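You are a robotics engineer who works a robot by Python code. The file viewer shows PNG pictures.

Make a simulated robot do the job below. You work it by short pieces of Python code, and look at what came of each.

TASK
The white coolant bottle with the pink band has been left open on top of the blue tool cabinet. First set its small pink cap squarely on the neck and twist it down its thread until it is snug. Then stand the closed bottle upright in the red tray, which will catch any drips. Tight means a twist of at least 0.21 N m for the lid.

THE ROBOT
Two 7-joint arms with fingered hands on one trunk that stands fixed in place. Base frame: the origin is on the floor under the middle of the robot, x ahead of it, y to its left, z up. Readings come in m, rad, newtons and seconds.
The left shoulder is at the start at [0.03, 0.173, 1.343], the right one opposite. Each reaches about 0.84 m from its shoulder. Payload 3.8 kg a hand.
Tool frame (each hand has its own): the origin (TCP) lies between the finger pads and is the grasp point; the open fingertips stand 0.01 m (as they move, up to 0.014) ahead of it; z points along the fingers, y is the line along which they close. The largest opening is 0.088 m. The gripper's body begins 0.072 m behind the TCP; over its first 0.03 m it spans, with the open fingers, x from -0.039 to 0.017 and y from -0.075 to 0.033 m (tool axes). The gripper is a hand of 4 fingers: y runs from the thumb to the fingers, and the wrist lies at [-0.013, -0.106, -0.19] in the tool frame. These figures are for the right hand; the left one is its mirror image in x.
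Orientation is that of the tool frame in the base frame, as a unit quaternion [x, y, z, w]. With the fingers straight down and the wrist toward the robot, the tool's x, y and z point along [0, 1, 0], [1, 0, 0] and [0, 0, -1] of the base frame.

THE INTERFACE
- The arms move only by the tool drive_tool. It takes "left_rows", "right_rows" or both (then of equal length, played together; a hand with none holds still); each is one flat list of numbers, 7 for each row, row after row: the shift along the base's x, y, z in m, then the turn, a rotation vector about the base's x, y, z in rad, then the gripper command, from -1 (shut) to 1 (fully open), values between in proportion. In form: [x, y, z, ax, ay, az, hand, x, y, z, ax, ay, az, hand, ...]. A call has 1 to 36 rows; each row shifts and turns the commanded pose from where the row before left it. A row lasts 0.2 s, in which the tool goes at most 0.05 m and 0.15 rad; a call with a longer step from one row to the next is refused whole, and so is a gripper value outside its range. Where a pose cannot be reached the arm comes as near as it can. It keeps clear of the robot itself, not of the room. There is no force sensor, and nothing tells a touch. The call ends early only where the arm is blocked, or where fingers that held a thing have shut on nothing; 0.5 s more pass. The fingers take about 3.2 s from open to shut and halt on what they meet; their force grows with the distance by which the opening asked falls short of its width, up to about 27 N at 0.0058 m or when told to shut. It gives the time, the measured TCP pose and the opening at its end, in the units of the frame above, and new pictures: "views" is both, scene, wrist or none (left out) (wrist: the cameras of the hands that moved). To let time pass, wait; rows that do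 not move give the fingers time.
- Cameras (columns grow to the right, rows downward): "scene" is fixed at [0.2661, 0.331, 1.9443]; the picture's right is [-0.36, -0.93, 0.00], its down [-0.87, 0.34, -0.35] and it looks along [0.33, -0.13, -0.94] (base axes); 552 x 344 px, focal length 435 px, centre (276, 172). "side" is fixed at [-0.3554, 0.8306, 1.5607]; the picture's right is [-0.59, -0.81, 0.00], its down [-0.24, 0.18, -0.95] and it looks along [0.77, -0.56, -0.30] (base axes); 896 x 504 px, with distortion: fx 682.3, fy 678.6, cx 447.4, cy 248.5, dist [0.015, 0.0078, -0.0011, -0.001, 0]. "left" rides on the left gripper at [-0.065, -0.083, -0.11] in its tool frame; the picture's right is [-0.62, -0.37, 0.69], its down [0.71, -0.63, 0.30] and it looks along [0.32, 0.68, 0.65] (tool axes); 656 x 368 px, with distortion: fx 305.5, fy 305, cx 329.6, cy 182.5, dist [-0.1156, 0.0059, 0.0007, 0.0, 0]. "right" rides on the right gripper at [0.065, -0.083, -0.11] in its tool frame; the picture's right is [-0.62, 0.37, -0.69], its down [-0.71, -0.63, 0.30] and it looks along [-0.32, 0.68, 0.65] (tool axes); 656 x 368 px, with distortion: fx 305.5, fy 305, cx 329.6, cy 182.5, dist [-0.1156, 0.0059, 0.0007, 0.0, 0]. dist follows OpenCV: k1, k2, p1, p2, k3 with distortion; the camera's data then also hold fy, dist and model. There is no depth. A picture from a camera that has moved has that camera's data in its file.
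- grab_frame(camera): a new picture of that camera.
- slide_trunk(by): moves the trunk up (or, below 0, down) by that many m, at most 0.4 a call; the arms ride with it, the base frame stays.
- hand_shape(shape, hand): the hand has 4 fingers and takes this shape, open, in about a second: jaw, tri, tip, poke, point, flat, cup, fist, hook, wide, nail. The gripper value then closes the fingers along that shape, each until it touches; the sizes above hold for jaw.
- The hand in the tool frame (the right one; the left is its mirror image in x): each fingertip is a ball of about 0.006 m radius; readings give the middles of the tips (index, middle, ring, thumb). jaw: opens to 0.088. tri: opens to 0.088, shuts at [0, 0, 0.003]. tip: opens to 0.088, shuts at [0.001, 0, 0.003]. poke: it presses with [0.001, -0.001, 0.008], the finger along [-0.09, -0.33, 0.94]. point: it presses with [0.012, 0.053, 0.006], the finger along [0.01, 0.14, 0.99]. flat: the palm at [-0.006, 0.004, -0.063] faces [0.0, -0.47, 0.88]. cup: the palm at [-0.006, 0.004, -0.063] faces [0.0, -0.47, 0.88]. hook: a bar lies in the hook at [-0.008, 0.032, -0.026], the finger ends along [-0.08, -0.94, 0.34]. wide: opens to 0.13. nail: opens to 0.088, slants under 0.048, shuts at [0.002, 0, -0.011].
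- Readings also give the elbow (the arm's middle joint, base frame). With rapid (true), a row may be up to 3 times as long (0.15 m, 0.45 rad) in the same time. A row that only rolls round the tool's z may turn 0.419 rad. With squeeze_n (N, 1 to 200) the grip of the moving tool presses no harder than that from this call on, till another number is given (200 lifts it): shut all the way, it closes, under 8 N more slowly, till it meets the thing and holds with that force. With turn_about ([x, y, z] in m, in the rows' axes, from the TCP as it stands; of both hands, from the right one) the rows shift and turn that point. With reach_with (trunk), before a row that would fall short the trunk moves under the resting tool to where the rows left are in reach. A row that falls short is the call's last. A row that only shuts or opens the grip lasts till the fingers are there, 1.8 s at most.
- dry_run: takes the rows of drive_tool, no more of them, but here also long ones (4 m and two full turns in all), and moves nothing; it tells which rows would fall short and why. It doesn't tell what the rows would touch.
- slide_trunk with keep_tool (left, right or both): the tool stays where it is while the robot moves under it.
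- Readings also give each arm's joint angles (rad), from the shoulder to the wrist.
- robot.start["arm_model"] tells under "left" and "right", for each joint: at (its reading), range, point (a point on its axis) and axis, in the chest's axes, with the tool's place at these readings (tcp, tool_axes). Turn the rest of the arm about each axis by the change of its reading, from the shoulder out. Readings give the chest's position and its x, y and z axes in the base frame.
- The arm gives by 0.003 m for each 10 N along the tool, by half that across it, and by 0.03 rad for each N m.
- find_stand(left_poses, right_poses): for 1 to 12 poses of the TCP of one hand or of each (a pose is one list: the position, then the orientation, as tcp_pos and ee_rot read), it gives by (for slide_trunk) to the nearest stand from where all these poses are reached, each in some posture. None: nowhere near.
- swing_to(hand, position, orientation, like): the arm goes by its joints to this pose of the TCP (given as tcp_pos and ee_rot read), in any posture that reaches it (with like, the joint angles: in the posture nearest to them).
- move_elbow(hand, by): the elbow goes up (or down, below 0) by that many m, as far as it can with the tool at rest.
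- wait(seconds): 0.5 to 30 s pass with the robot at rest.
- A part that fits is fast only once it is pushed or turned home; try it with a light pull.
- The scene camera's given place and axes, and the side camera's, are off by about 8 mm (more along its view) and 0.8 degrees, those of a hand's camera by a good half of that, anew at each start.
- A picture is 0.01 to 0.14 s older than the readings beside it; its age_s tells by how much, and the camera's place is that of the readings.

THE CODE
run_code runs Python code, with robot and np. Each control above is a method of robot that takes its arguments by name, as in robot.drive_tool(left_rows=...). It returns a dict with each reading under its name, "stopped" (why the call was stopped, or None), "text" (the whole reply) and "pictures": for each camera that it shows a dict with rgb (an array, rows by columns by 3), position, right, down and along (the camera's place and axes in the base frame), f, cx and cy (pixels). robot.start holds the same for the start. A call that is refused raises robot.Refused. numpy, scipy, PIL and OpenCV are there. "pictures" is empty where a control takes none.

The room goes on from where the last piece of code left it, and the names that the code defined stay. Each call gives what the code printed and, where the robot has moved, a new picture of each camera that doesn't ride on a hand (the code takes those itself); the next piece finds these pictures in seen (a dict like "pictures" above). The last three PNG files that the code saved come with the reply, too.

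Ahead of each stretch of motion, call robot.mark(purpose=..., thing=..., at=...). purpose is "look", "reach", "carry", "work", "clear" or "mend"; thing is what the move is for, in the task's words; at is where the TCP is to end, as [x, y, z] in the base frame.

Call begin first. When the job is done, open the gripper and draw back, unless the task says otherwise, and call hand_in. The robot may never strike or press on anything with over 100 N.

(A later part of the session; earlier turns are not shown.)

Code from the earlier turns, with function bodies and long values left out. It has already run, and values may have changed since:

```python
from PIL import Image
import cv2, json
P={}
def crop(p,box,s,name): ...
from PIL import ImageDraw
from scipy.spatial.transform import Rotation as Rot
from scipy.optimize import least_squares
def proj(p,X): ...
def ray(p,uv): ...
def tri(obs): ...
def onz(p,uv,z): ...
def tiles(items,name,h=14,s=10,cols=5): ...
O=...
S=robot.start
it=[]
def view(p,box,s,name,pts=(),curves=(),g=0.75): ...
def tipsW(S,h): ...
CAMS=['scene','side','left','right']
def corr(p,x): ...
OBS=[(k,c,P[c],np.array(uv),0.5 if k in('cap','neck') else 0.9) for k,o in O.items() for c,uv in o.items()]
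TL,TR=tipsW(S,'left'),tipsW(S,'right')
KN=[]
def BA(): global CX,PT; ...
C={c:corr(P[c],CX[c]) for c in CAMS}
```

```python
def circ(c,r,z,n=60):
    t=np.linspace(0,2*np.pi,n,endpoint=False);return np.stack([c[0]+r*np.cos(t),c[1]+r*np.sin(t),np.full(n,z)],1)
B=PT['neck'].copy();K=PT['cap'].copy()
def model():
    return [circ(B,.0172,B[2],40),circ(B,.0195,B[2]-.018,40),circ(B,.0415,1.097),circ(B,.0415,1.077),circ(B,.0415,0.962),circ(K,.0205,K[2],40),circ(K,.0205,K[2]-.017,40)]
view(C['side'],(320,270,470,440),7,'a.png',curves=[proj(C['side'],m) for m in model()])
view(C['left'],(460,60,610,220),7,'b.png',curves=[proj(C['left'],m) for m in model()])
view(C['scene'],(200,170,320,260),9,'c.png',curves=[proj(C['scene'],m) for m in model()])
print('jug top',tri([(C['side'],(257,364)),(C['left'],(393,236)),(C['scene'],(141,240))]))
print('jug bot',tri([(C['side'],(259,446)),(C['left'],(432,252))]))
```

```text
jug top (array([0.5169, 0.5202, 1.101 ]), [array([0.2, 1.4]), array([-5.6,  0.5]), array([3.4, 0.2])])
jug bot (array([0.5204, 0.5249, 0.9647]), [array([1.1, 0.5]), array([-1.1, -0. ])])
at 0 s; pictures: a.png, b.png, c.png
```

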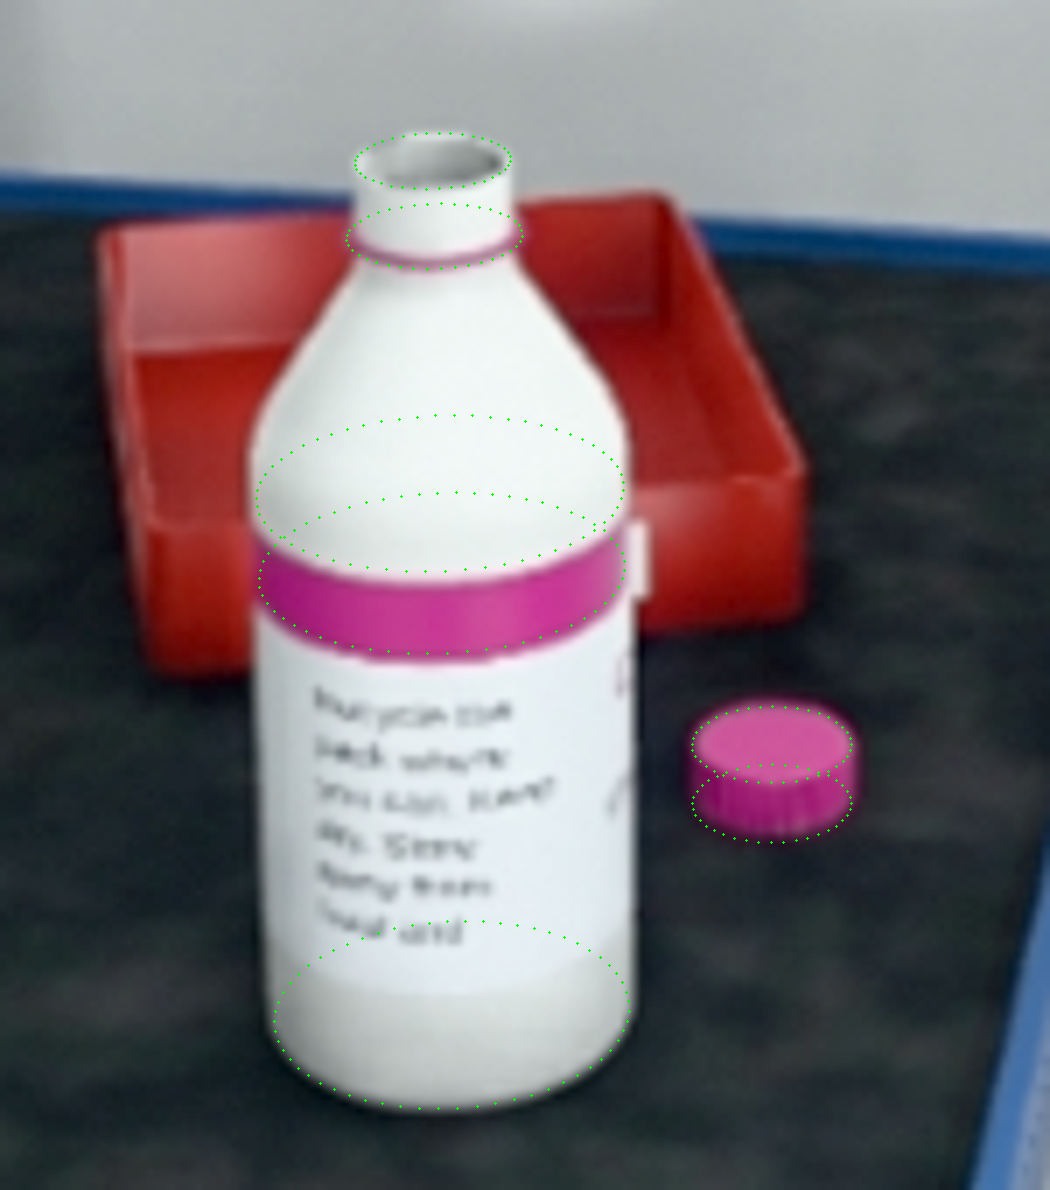

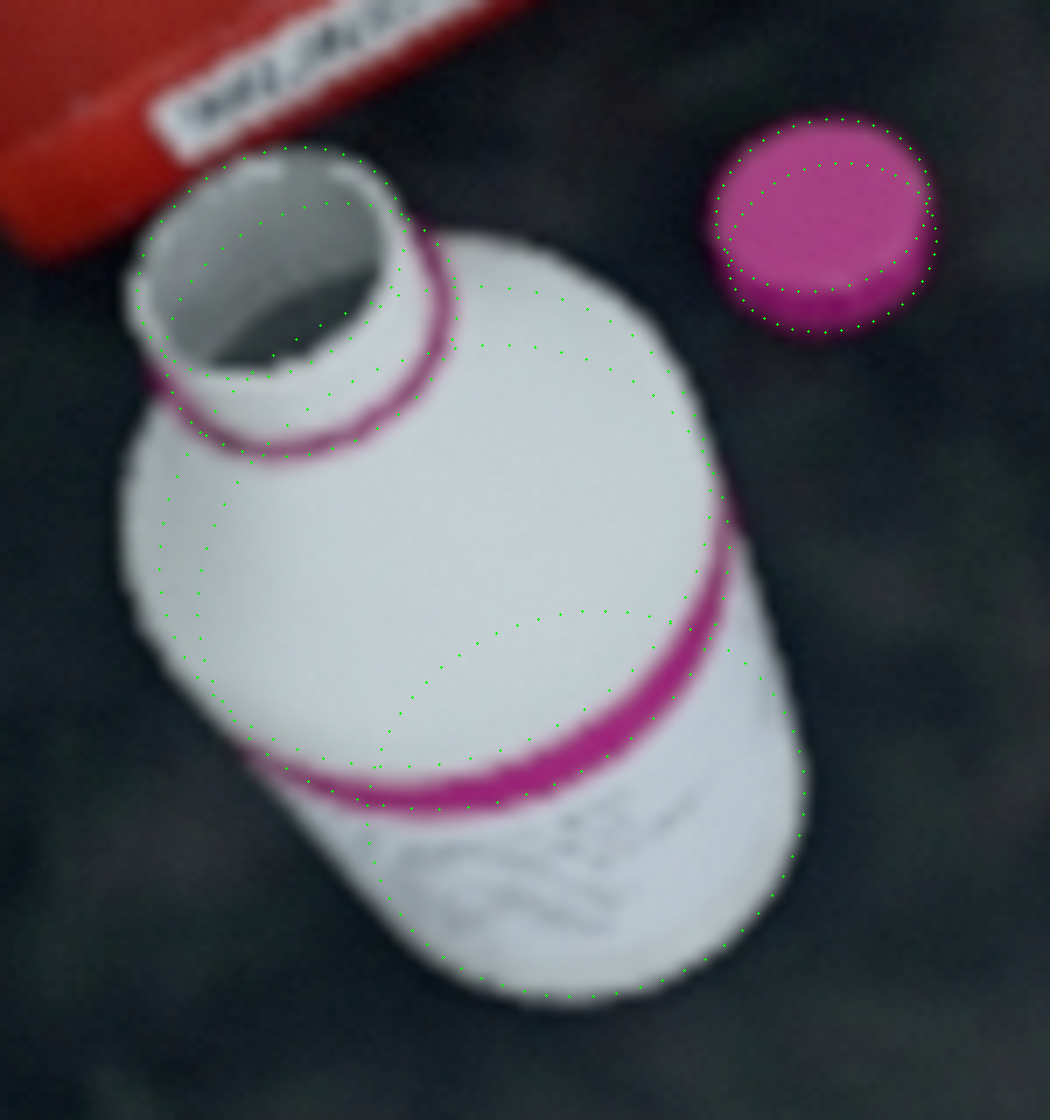

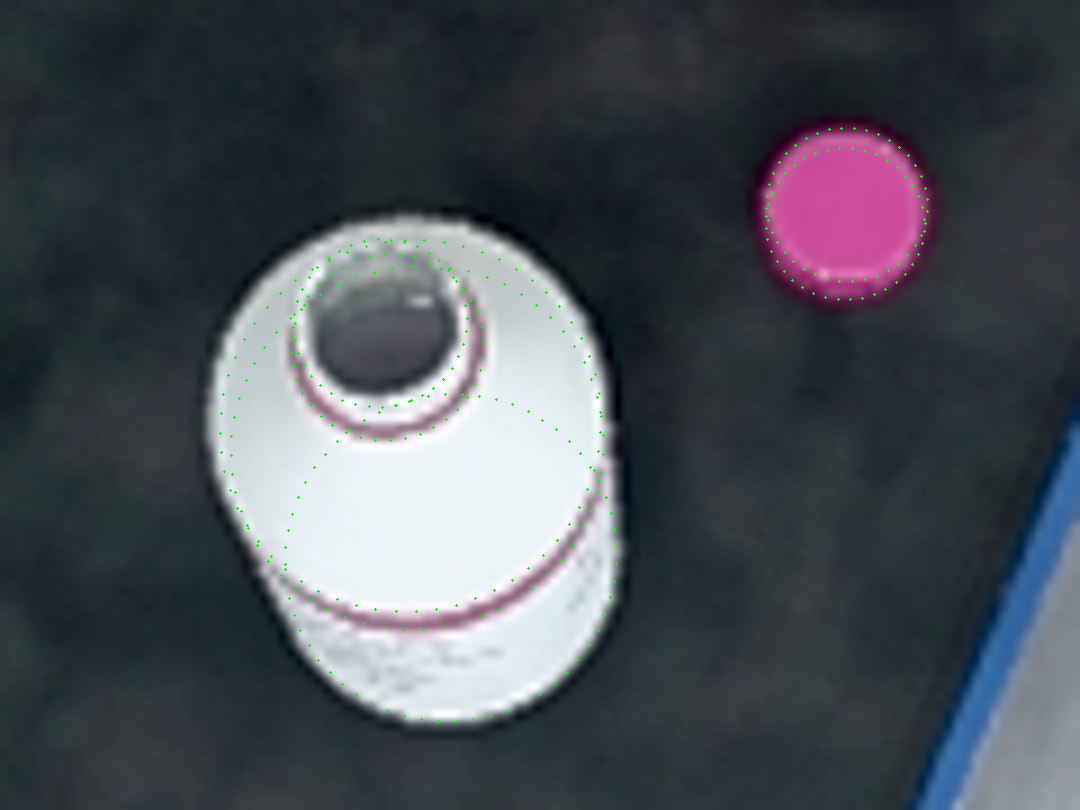

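```python
def Rdown(psi):
    a=np.radians(psi);y=np.array([np.cos(a),np.sin(a),0]);z=np.array([0,0,-1.]);return Rot.from_matrix(np.stack([np.cross(y,z),y,z],1))
def Rside(az,pitch=0):  # right hand, index on top
    a=np.radians(az);z=np.array([np.cos(a),np.sin(a),0]);x=np.array([0,0,1.]);return Rot.from_matrix(np.stack([x,np.cross(z,x),z],1))*Rot.from_rotvec([0,-np.radians(pitch),0])
def torows(p0,R0,wps):
    rows=[];p0=np.array(p0,float)
    for p,R,g in wps:
        rows+=list(np.array(p)-p0)+list((R*R0.inv()).as_rotvec())+[g];p0=np.array(p,float);R0=R
    return [float(v) for v in rows]
pL,RL=np.array(S['left_tcp_pos']),Rot.from_quat(S['left_ee_rot'])
pR,RR=np.array(S['right_tcp_pos']),Rot.from_quat(S['right_ee_rot'])
for st in [90,120,150]:
    w=[([K[0],K[1],1.25],Rdown(0),0),([K[0],K[1],.973],Rdown(0),0),([K[0],K[1],1.23],Rdown(30),0),([B[0],B[1],1.23],Rdown(st),0),([B[0],B[1],1.18],Rdown(st),0)]
    w+=[([B[0],B[1],1.18],Rdown(st-15*i),0) for i in range(1,27)]
    r=robot.dry_run(left_rows=torows(pL,RL,w));print(st,r['text'],'\n')
print(r.keys())
view(C['side'],(260,90,430,260),6,'a.png')
```

```text
90 every row is in reach
left fingertips at the last pose, as now bent (base frame): [[0.52, 0.363, 1.179], [0.509, 0.371, 1.178], [0.496, 0.378, 1.181], [0.466, 0.28, 1.18]] 

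120 left hand would fall short: row 28 (row 28: the arm would meet the other arm; short by 0.0 m and 0.122 rad; another posture of the arm reaches the last pose; with reach_with the robot looks for a place from which the rows are in reach)
left fingertips at the last pose, as now bent (base frame): [[0.496, 0.372, 1.179], [0.482, 0.373, 1.178], [0.468, 0.373, 1.181], [0.491, 0.273, 1.18]] 

150 every row is in reach
left fingertips at the last pose, as now bent (base frame): [[0.471, 0.368, 1.179], [0.459, 0.362, 1.178], [0.446, 0.355, 1.181], [0.516, 0.28, 1.18]] 

dict_keys(['stopped', 'text', 'every row is in reach', 'left fingertips at the last pose, as now bent (base frame)', 'pictures'])
at 0 s; pictures: scene, side, a.png
```

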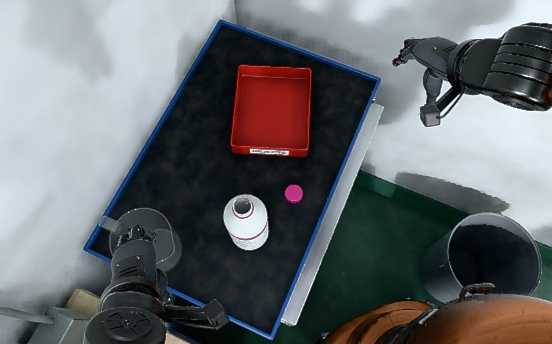

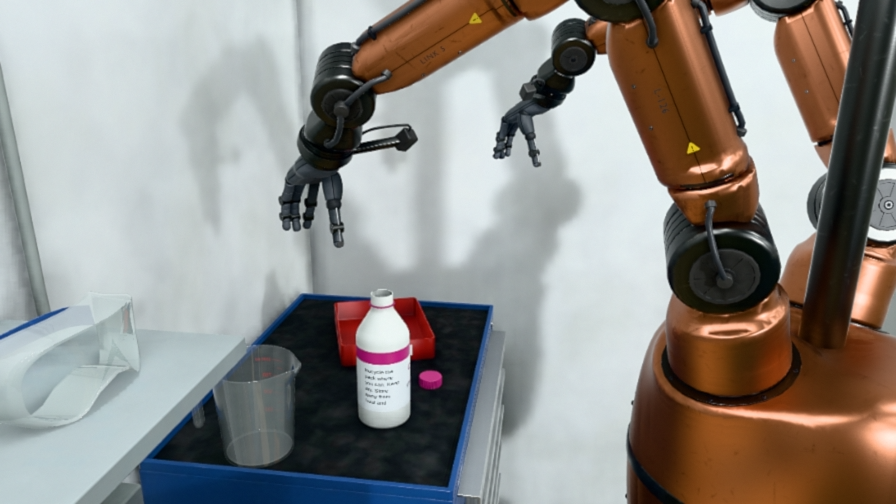

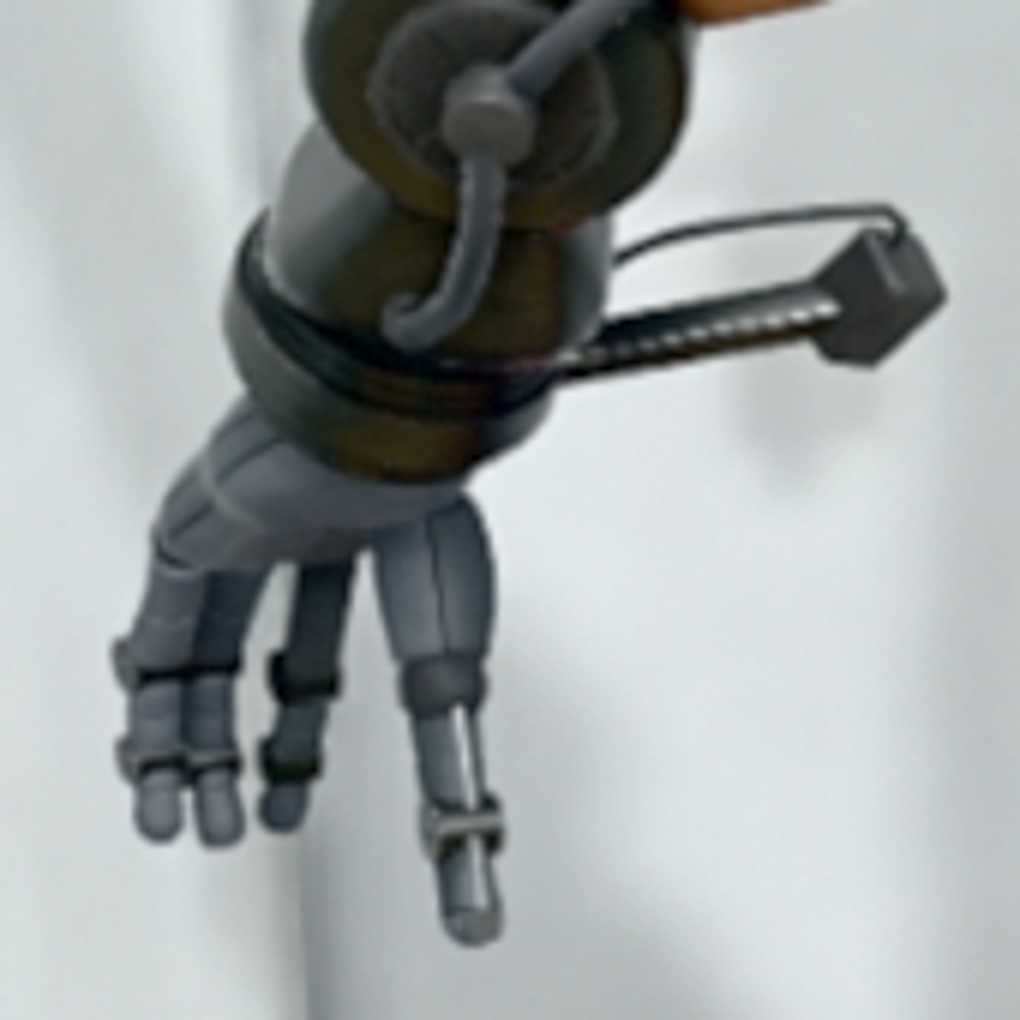

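```python
AM=robot.start['arm_model']
def fk(h,q,chest=np.array([0,0,1.3425])):
    m=AM[h];R=np.eye(3);t=np.zeros(3);pts=[]
    for i in range(7):
        p=np.array(m['point'][i]);a=np.array(m['axis'][i]);a/=np.linalg.norm(a)
        pts.append(R@p+t+chest)
        Ri=Rot.from_rotvec(a*(q[i]-m['at'][i])).as_matrix();t=R@(p-Ri@p)+t;R=R@Ri
    return R@np.array(m['tcp'])+t+chest,Rot.from_matrix(R@np.array(m['tool_axes']).T),np.array(pts)
def ik(h,p,R,q0,chest=np.array([0,0,1.3425])):
    rg=np.array(AM[h]['range']);q0=np.clip(q0,rg[:,0]+.021,rg[:,1]-.021)
    def f(q):
        a,b,_=fk(h,q,chest);return np.r_[(a-p)*10,(b*R.inv()).as_rotvec()*2,(q-q0)*0.02]
    s=least_squares(f,q0,bounds=(rg[:,0]+.02,rg[:,1]-.02));return s.x,np.linalg.norm(s.fun[:6])
for sgn in(1,-1):
    q=np.array(AM['left']['at'])
    for psi in range(0,261 if sgn>0 else 161,20):
        q,e=ik('left',[B[0],B[1],1.18],Rdown(sgn*psi),q);print(sgn*psi,q.round(2),round(e,3),fk('left',q)[2][3].round(2))
TC=(PT['T1']+PT['T2']+PT['T3']+PT['T4'])/4;print(TC)
for az in (45,60,75,90):
    q=np.array(AM['right']['at'])
    for s in np.linspace(0,1,8):
        q,e=ik('right',pR+(np.array([B[0],B[1],1.075])-pR)*s,Rot.from_rotvec((Rside(az)*RR.inv()).as_rotvec()*s)*RR,q)
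    print(az,q.round(2),round(e,3),fk('right',q)[2][[3,5]].round(2).tolist())
    q,e=ik('right',[TC[0]-.02,TC[1],1.078],Rside(62),q);print('  tray',q.round(2),round(e,3))
```

```text
0 [ 0.32  0.41 -0.07  2.01  0.44 -0.   -0.94] 0.0 [0.18 0.32 1.59]
20 [-0.09  0.45 -0.47  2.06  0.88 -0.15 -0.94] 0.001 [0.2  0.27 1.6 ]
40 [-0.18  0.5  -0.47  2.05  1.44 -0.38 -1.12] 0.001 [0.21 0.25 1.6 ]
60 [-0.21  0.56 -0.42  1.97  1.76 -0.61 -1.08] 0.0 [0.23 0.24 1.59]
80 [-0.21  0.64 -0.39  1.83  2.02 -0.84 -1.  ] 0.0 [0.25 0.22 1.58]
100 [-0.2   0.72 -0.37  1.67  2.24 -1.05 -0.89] 0.0 [0.27 0.22 1.56]
120 [-0.16  0.81 -0.37  1.48  2.44 -1.26 -0.77] 0.0 [0.29 0.22 1.54]
140 [-0.1   0.9  -0.37  1.28  2.63 -1.45 -0.62] 0.0 [0.3  0.22 1.51]
160 [-0.03  0.97 -0.38  1.1   2.8  -1.63 -0.44] 0.0 [0.31 0.23 1.49]
180 [ 0.13  1.   -0.17  0.95  2.84 -1.77 -0.13] 0.0 [0.32 0.26 1.46]
200 [ 0.31  1.01  0.09  0.87  2.84 -1.83  0.23] 0.0 [0.31 0.3  1.45]
220 [ 0.47  1.    0.34  0.9   2.84 -1.78  0.59] 0.0 [0.29 0.34 1.44]
240 [ 0.64  0.96  0.56  1.02  2.84 -1.62  0.93] 0.0 [0.27 0.37 1.44]
260 [ 0.8   0.9   0.72  1.19  2.84 -1.39  1.24] 0.0 [0.23 0.4  1.45]
0 [ 0.32  0.41 -0.07  2.01  0.44 -0.   -0.94] 0.0 [0.18 0.32 1.59]
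-20 [ 0.61  0.45  0.2   1.91  0.41  0.23 -1.29] 0.0 [0.17 0.35 1.57]
-40 [ 0.7   0.52  0.28  1.76  0.33  0.52 -1.52] 0.0 [0.18 0.37 1.55]
-60 [ 0.71  0.61  0.31  1.58  0.22  0.81 -1.71] 0.0 [0.2  0.38 1.53]
-80 [ 0.68  0.71  0.33  1.38  0.1   1.1  -1.89] 0.0 [0.22 0.38 1.5 ]
-100 [ 0.62  0.82  0.34  1.19 -0.02  1.36 -2.08] 0.0 [0.25 0.37 1.48]
-120 [ 0.55  0.92  0.35  1.02 -0.15  1.6  -2.3 ] 0.0 [0.27 0.36 1.46]
-140 [ 0.47  0.99  0.34  0.9  -0.3   1.78 -2.55] 0.0 [0.29 0.34 1.44]
-160 [ 0.4   1.03  0.33  0.87 -0.46  1.87 -2.82] 0.0 [0.3  0.32 1.44]
[0.7508 0.1704 1.0032]
45 [-1.3   2.01 -0.64  1.01  1.48 -0.95  1.25] 0.0 [[0.12, 0.13, 1.28], [0.28, 0.26, 1.06]]
  tray [-0.32  2.04 -0.68  0.26  0.23 -0.57  1.68] 0.052
60 [-1.12  1.87 -0.44  1.21  0.8  -1.1   1.52] 0.0 [[0.17, 0.12, 1.31], [0.3, 0.21, 1.06]]
  tray [-0.31  2.04 -0.62  0.25  0.19 -0.57  1.67] 0.051
75 [-0.82  1.76 -0.24  1.28  0.19 -1.22  1.51] 0.0 [[0.25, 0.07, 1.33], [0.34, 0.17, 1.06]]
  tray [-0.28  2.03 -0.42  0.24  0.02 -0.56  1.62] 0.051
90 [-0.51  1.72 -0.01  1.23 -0.42 -1.13  1.45] 0.0 [[0.3, -0.0, 1.32], [0.38, 0.13, 1.06]]
  tray [-0.23  2.02 -0.    0.24 -0.34 -0.56  1.52] 0.051
at 0 s; pictures: none, as the robot has not moved
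```

```python
from math import comb
def bez(ps,s):
    n=len(ps)-1;return sum(comb(n,i)*(1-s)**(n-i)*s**i*np.array(p,float) for i,p in enumerate(ps))
def ease(n,a=2,b=3):
    v=np.ones(n)
    for i in range(min(a,n)):v[i]=min(v[i],(i+1)/(a+1))
    for i in range(min(b,n)):v[-1-i]=min(v[-1-i],(i+1)/(b+1))
    return np.cumsum(v)/v.sum()
def arc(ps):
    t=np.linspace(0,1,400);X=np.array([bez(ps,s) for s in t]);L=np.r_[0,np.cumsum(np.linalg.norm(np.diff(X,axis=0),axis=1))]
    return lambda s:bez(ps,np.interp(s*L[-1],L,t))
def slerp(R0,R1,s):return Rot.from_rotvec((R1*R0.inv()).as_rotvec()*s)*R0
def mx(rows):
    a=np.array(rows).reshape(-1,7);return len(a),np.linalg.norm(a[:,:3],axis=1).max().round(3),np.linalg.norm(a[:,3:6],axis=1).max().round(3)
G=lambda w,full=0.088:2*w/full-1
CMD={'left':(pL.copy(),RL),'right':(pR.copy(),RR)}
def drive(left=None,right=None,dry=False,**kw):
    global LAST
    a={}
    for h,w in(('left',left),('right',right)):
        if w:a[h+'_rows']=torows(*CMD[h],w)
    if dry:
        print([mx(v) for v in a.values()],robot.dry_run(**a)['text']);return
    r=robot.drive_tool(**a,**kw);LAST=r
    for h,w in(('left',left),('right',right)):
        if w:
            CMD[h]=(np.array(w[-1][0],float),w[-1][1])
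            print(h,'pos',r[h+'_tcp_pos'],'err',(np.array(r[h+'_tcp_pos'])-CMD[h][0]).round(4),'rot err',(Rot.from_quat(r[h+'_ee_rot'])*CMD[h][1].inv()).as_rotvec().round(4),'gap',r[h+'_finger_gap'])
    print('t',r['time'],'stopped',r['stopped'])
    return r
f=arc([pL,[0.49,0.30,1.31],[K[0],K[1]-0.01,1.27],[K[0],K[1],1.015]])
w1=[(f(s),Rdown(20*s),1+(G(.064)-1)*s) for s in ease(15)]
for w in w1:print(w[0].round(3))
drive(left=w1,dry=True)
```

```text
[0.411 0.453 1.319]
[0.423 0.429 1.317]
[0.441 0.394 1.313]
[0.458 0.359 1.306]
[0.475 0.324 1.295]
[0.491 0.291 1.278]
[0.505 0.262 1.256]
[0.516 0.238 1.226]
[0.525 0.22  1.191]
[0.531 0.209 1.154]
[0.534 0.202 1.114]
[0.536 0.198 1.075]
[0.537 0.198 1.045]
[0.537 0.198 1.025]
[0.537 0.198 1.015]
[(15, np.float64(0.04), np.float64(0.028))] every row is in reach
left fingertips at the last pose, as now bent (base frame): [[0.586, 0.21, 1.014], [0.582, 0.224, 1.013], [0.577, 0.237, 1.016], [0.491, 0.181, 1.015]]
at 0 s; pictures: scene, side
```

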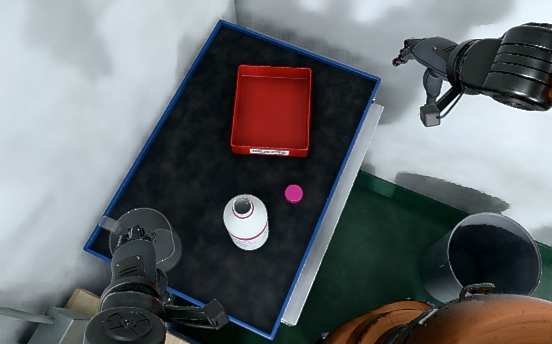

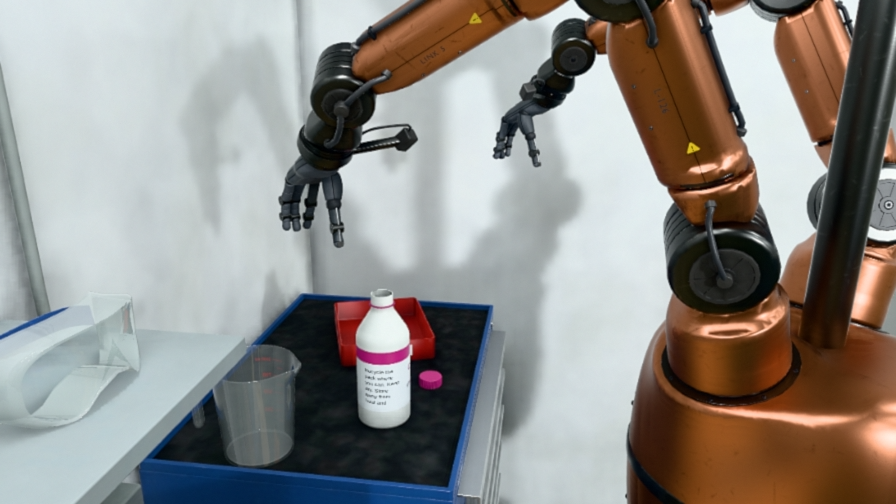

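```python
robot.mark(purpose='reach',thing='small pink cap',at=[float(K[0]),float(K[1]),0.972])
r=robot.hand_shape(shape='tri',hand='left');print(r['left_fingertips'])
r=drive(left=w1,views='both');print(r['text'])
def snap(cams=CAMS):
    out={}
    for c in cams:
        rr=robot.grab_frame(camera=c);out[c]=rr['pictures'][c]
    return out
P1=snap();S1=r
C1={c:corr(P1[c],CX[c]) for c in CAMS}
view(C1['left'],(200,60,656,368),3,'a.png',proj(C1['left'],tipsW(r,'left')),[proj(C1['left'],m) for m in model()[-2:]])
view(C1['side'],(350,260,510,420),6,'b.png',proj(C1['side'],tipsW(r,'left')),[proj(C1['side'],m) for m in model()[-2:]])
view(C1['right'],(0,60,300,368),3,'c.png',proj(C1['right'],tipsW(r,'left')),[proj(C1['right'],m) for m in model()[-2:]])
```

```text
[[-0.0069, 0.0486, 0.0023], [0.0069, 0.0503, 0.0036], [0.0213, -0.0068, -0.0423], [0.0003, -0.05, 0.0008]]
left pos [0.5391, 0.1984, 1.0147] err [ 0.0016 -0.     -0.0003] rot err [-0.0016  0.0011 -0.0009] gap 0.0652
t 4.8 stopped None
time: 4.8
left_tcp_pos: [0.5391, 0.1984, 1.0147]
left_ee_rot: [0.574, 0.819, -0.001, 0.0]
left_finger_gap: 0.0652
left_shape: tri
left_fingertips: [[-0.0075, 0.0378, 0.0029], [0.0068, 0.0384, 0.0029], [0.0213, -0.0051, -0.0461], [0.0001, -0.0387, 0.0034]]
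left_joint angles: [-0.661, 1.443, -1.051, 1.862, -0.62, -0.442, 1.464]
left_elbow: [0.3012, 0.0177, 1.4247]
right_tcp_pos: [0.519, 0.0251, 1.356]
right_ee_rot: [0.707, 0.707, 0.0, 0.0]
right_finger_gap: 0.0877
right_shape: jaw
right_fingertips: [[0.0049, 0.0487, 0.0021], [-0.0091, 0.0496, 0.0029], [-0.0234, 0.0495, 0.0001], [-0.0002, -0.05, 0.0007]]
right_joint angles: [-0.833, 0.534, -0.363, 1.653, -0.682, 0.667, 0.916]
right_elbow: [0.1685, -0.1369, 1.6364]
left joints allow a turn about the tool's z of: [2.967, -2.443]
trunk travel left (down, up): [-0.35, 0.24]
chest position: [0.0004, -0.0008, 1.3424]
chest axes: [[1.0, 0.0, -0.0003], [0.0, 1.0, 0.0], [0.0003, 0.0, 1.0]]
at 5 s; pictures: scene, side, a.png, b.png, c.png
```

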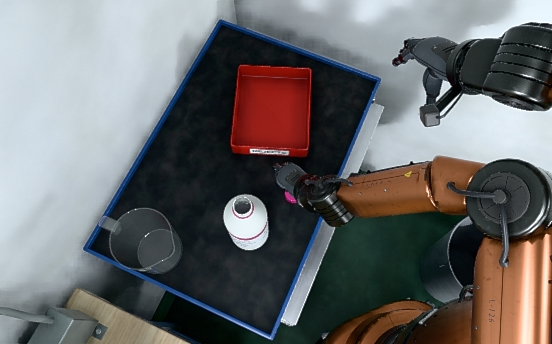

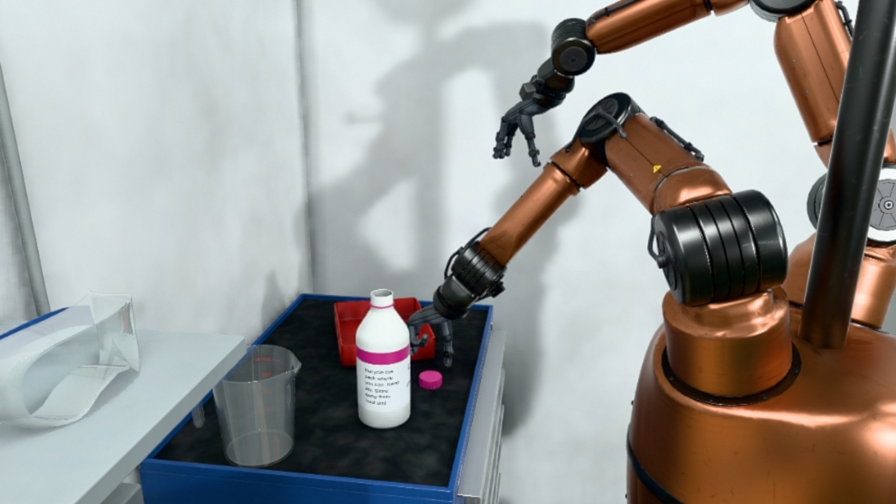

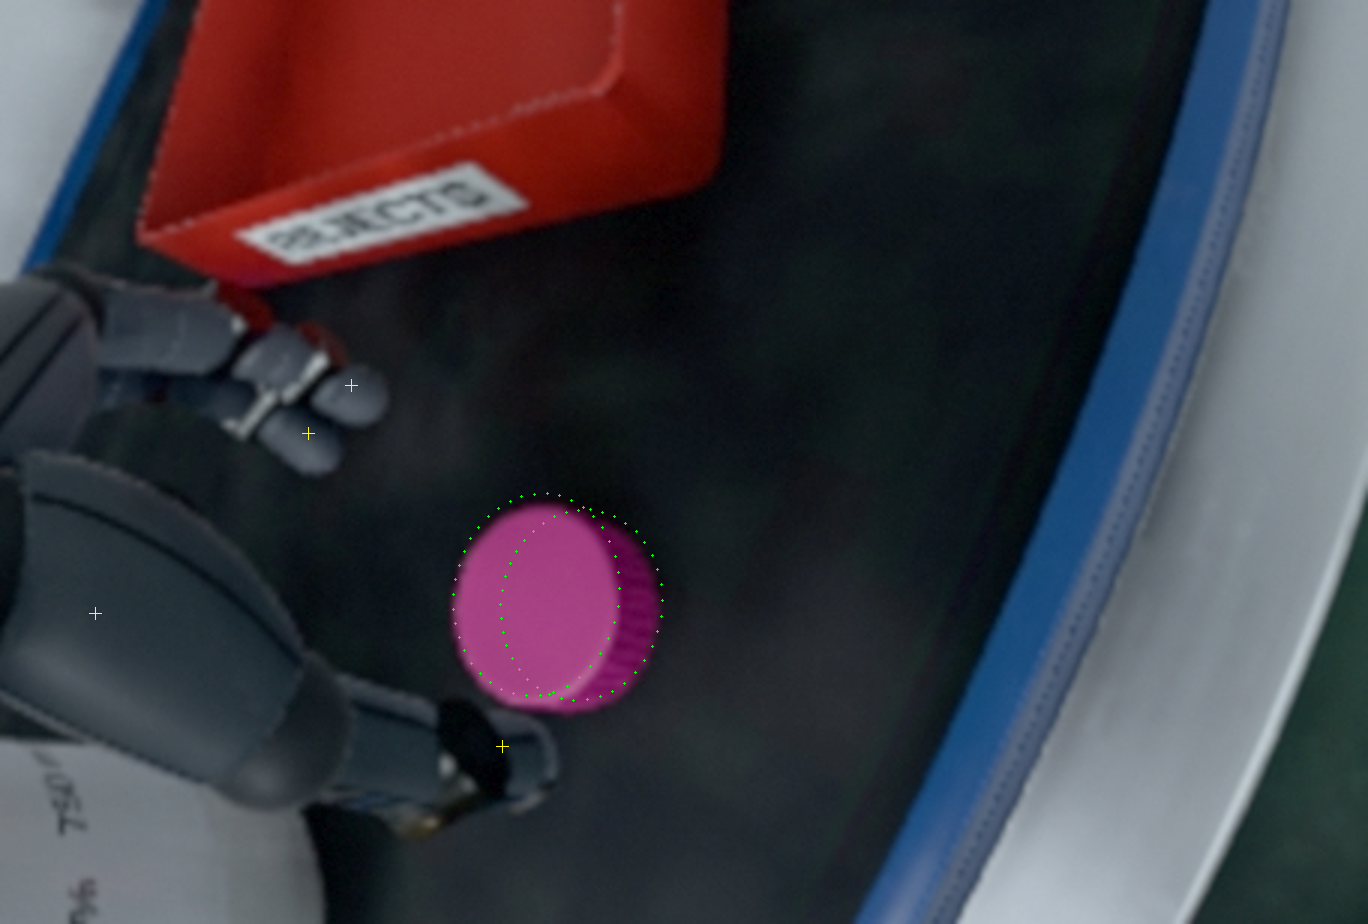

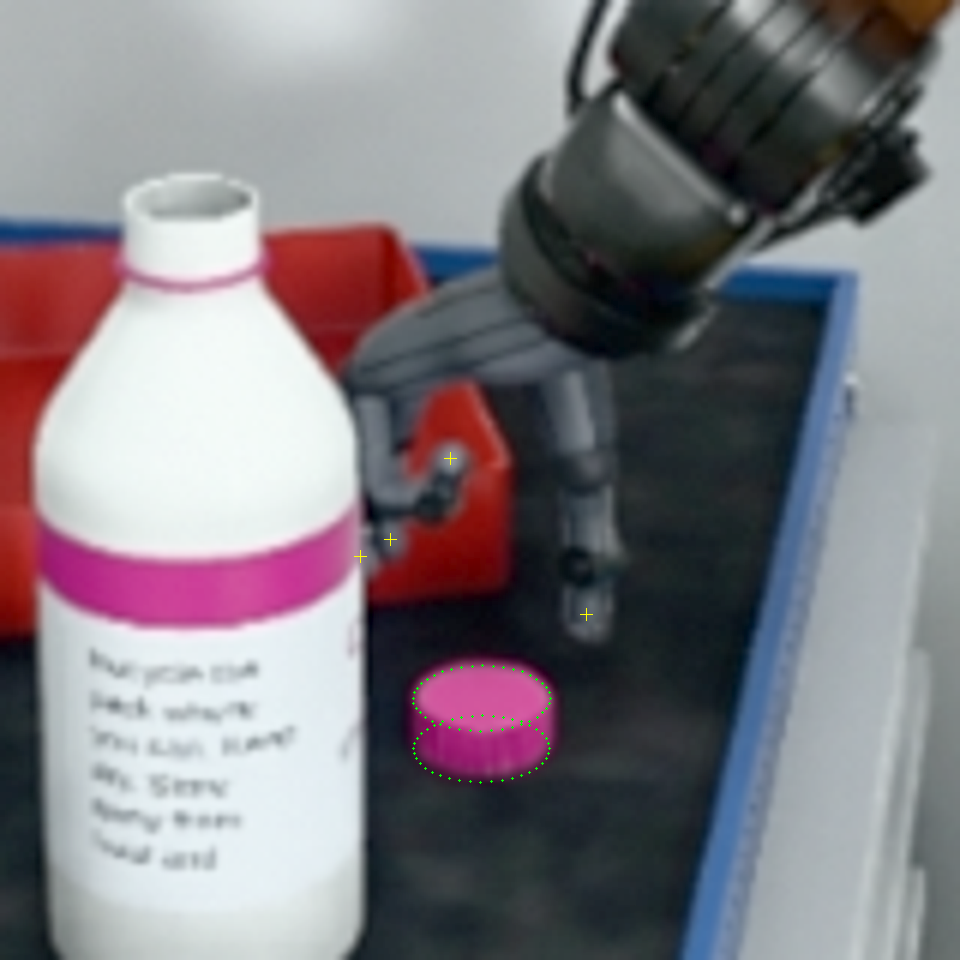

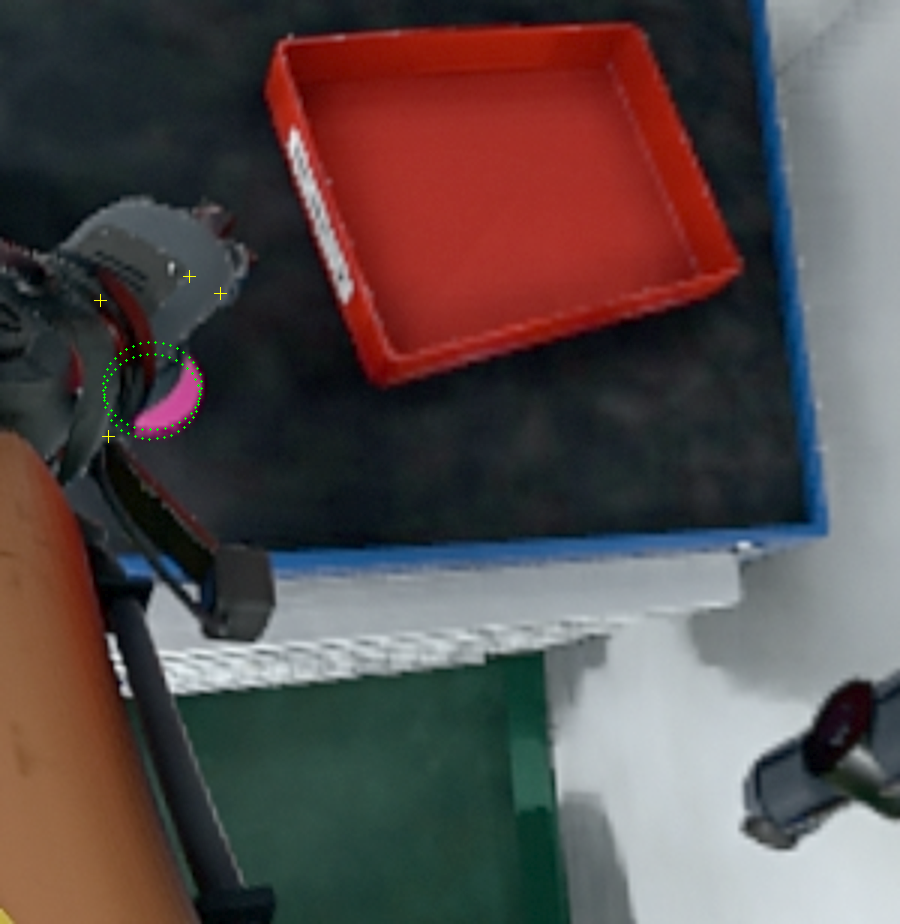

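```python
T1_=tipsW(S1,'left')
OBS.append(('cap','left',P1['left'],proj(C1['left'],K)[0]+[0,4],0.7))
OBS.append(('T4','left',P1['left'],np.array([139,239])/3+[200,60],1.5))
OBS.append(('T3','left',P1['left'],np.array([612,90])/3+[200,60],2.5))
KN.append((T1_[0],'left',P1['left'],np.array([360,397])/3+[200,60],1.2))
KN.append((T1_[1],'left',P1['left'],np.array([315,450])/3+[200,60],1.2))
KN.append((T1_[3],'left',P1['left'],np.array([515,757])/3+[200,60],3))
KN.append((T1_[3],'side',P1['side'],np.array([587,617])/6+[350,260],.6))
KN.append((T1_[2],'side',P1['side'],np.array([450,461])/6+[350,260],.7))
BA()
C1={c:corr(P1[c],CX[c]) for c in CAMS}
B=PT['neck'].copy();K=PT['cap'].copy()
view(C1['left'],(260,160,460,350),5,'a.png',proj(C1['left'],T1_),[proj(C1['left'],m) for m in [circ(K,.021,K[2]),circ(K,.021,K[2]-.016)]])
for Sx,Px in((S,P),(S1,P1)):
    Rr=Rot.from_quat(Sx['left_ee_rot']);print(Rr.inv().apply(Px['left']['position']-Sx['left_tcp_pos']),Rr.inv().apply(Px['left']['along']))
```

```text
[0.4538 0.4595 1.3175] left [0.6 2.4]
[0.4544 0.4726 1.3164] left [1.9 0.3]
[0.4542 0.4875 1.3196] left [1.3 2.9]
[0.5772 0.2042 1.0117] left [-1.7 -1.7]
[0.5729 0.2179 1.0117] left [-0.9 -3.6]
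cost 34.445176289300555
scene [-0.0063  0.0007  0.0173 -0.0141 -0.0107 -0.0014]
side [-0.0013  0.0008 -0.0082  0.0028  0.0113 -0.0046]
left [ 0.0032 -0.0043 -0.0083  0.0061  0.0096  0.0069]
right [ 0.0045  0.0012 -0.0094  0.0008 -0.0023 -0.0051]
A [1.0582 0.2017 0.9696] [0.0035 0.0019 0.002 ]
B [ 0.7369 -0.119   0.9699] [0.0024 0.0021 0.002 ]
C [0.5839 0.6803 0.9697] [0.0023 0.0023 0.0021]
D [0.2603 0.3577 0.9699] [0.0018 0.0016 0.0019]
T1 [0.8837 0.2065 1.004 ] [0.0023 0.0014 0.0015]
T2 [0.8096 0.0466 1.0039] [0.0024 0.0017 0.0016]
T3 [0.613  0.1348 1.0041] [0.0013 0.0009 0.0014]
T4 [0.6885 0.2955 1.0035] [0.0015 0.0012 0.0013]
cap [0.536  0.1989 0.9743] [0.0007 0.0007 0.001 ]
neck [0.4911 0.3231 1.1778] [0.0011 0.0008 0.0012]
[-0.0659 -0.0821 -0.1118] [0.3257 0.6838 0.6529]
[-0.0654 -0.0839 -0.1107] [0.3241 0.6845 0.6531]
at 5 s; pictures: a.png
```

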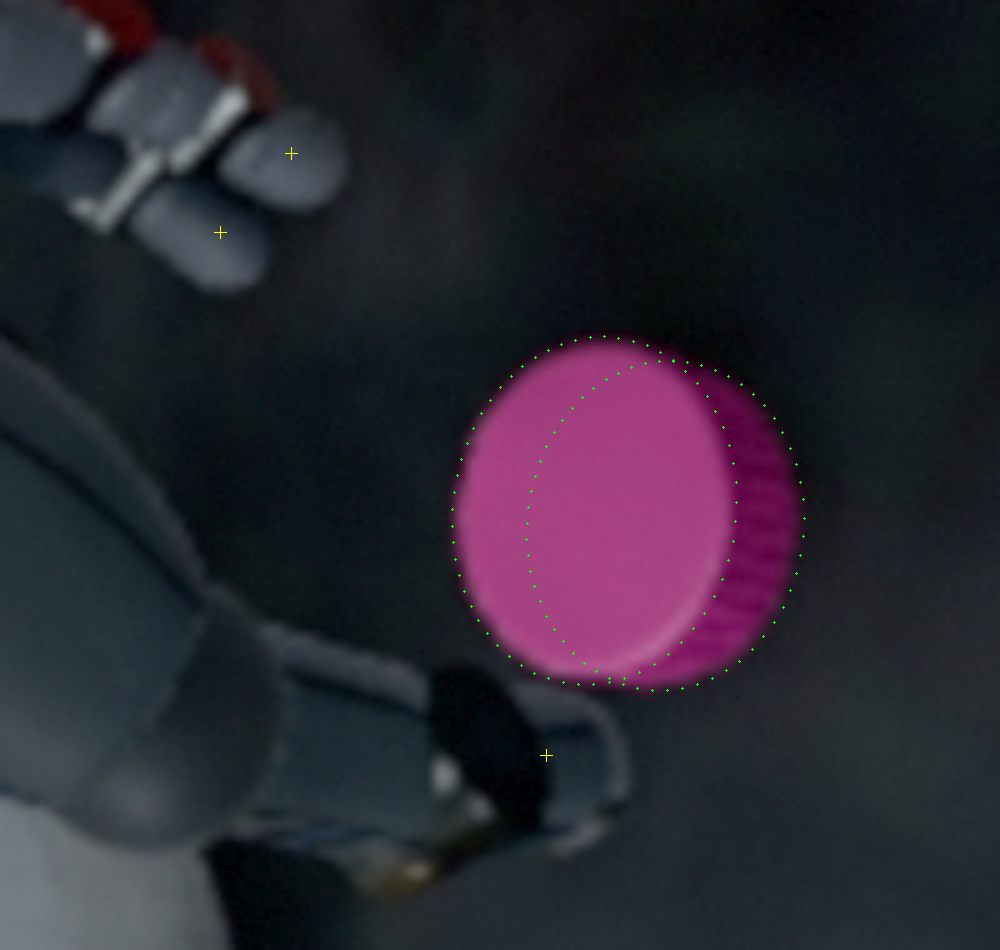

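```python
p0,R0=CMD['left'];pg=np.array([0.5352,0.1991,0.971])
w=[(p0+(pg-p0)*s,R0,G(.064)+(G(.056)-G(.064))*s) for s in ease(4,1,2)]+[(pg,R0,-1)]
r=drive(left=w,squeeze_n=20);print(r['text'])
P2=snap();S2=r;C2={c:corr(P2[c],CX[c]) for c in CAMS}
cm=[circ(K,.021,K[2]),circ(K,.021,K[2]-.016)]
view(C2['left'],(260,160,460,350),5,'a.png',proj(C2['left'],tipsW(r,'left')),[proj(C2['left'],m) for m in cm])
view(C2['side'],(390,330,480,410),10,'b.png',proj(C2['side'],tipsW(r,'left')),[proj(C2['side'],m) for m in cm])
```

```text
left pos [0.5374, 0.1987, 0.9724] err [ 0.0022 -0.0004  0.0014] rot err [-0.0016  0.0011 -0.0009] gap 0.029
t 7.5 stopped None
time: 7.5
left_tcp_pos: [0.5374, 0.1987, 0.9724]
left_ee_rot: [0.574, 0.819, -0.001, 0.0]
left_finger_gap: 0.029
left_shape: tri
left_fingertips: [[-0.0082, 0.0193, 0.0029], [0.0078, 0.0201, 0.0034], [0.0202, -0.0051, -0.0495], [0.0004, -0.0254, 0.0034]]
left_joint angles: [-0.621, 1.564, -1.033, 1.798, -0.513, -0.471, 1.44]
left_elbow: [0.3082, 0.0129, 1.3826]
right_tcp_pos: [0.5191, 0.0251, 1.3559]
right_ee_rot: [0.707, 0.707, 0.0, 0.0]
right_finger_gap: 0.0877
right_shape: jaw
right_fingertips: [[0.0049, 0.0487, 0.0021], [-0.0091, 0.0496, 0.0029], [-0.0234, 0.0495, 0.0001], [-0.0002, -0.05, 0.0007]]
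right_joint angles: [-0.833, 0.534, -0.365, 1.653, -0.682, 0.667, 0.916]
right_elbow: [0.1685, -0.1369, 1.6364]
left joints allow a turn about the tool's z of: [2.618, -2.269]
trunk travel left (down, up): [-0.35, 0.24]
chest position: [0.0005, -0.0008, 1.3424]
chest axes: [[1.0, 0.0, -0.0003], [0.0, 1.0, 0.0], [0.0003, 0.0, 1.0]]
at 7 s; pictures: scene, side, a.png, b.png
```

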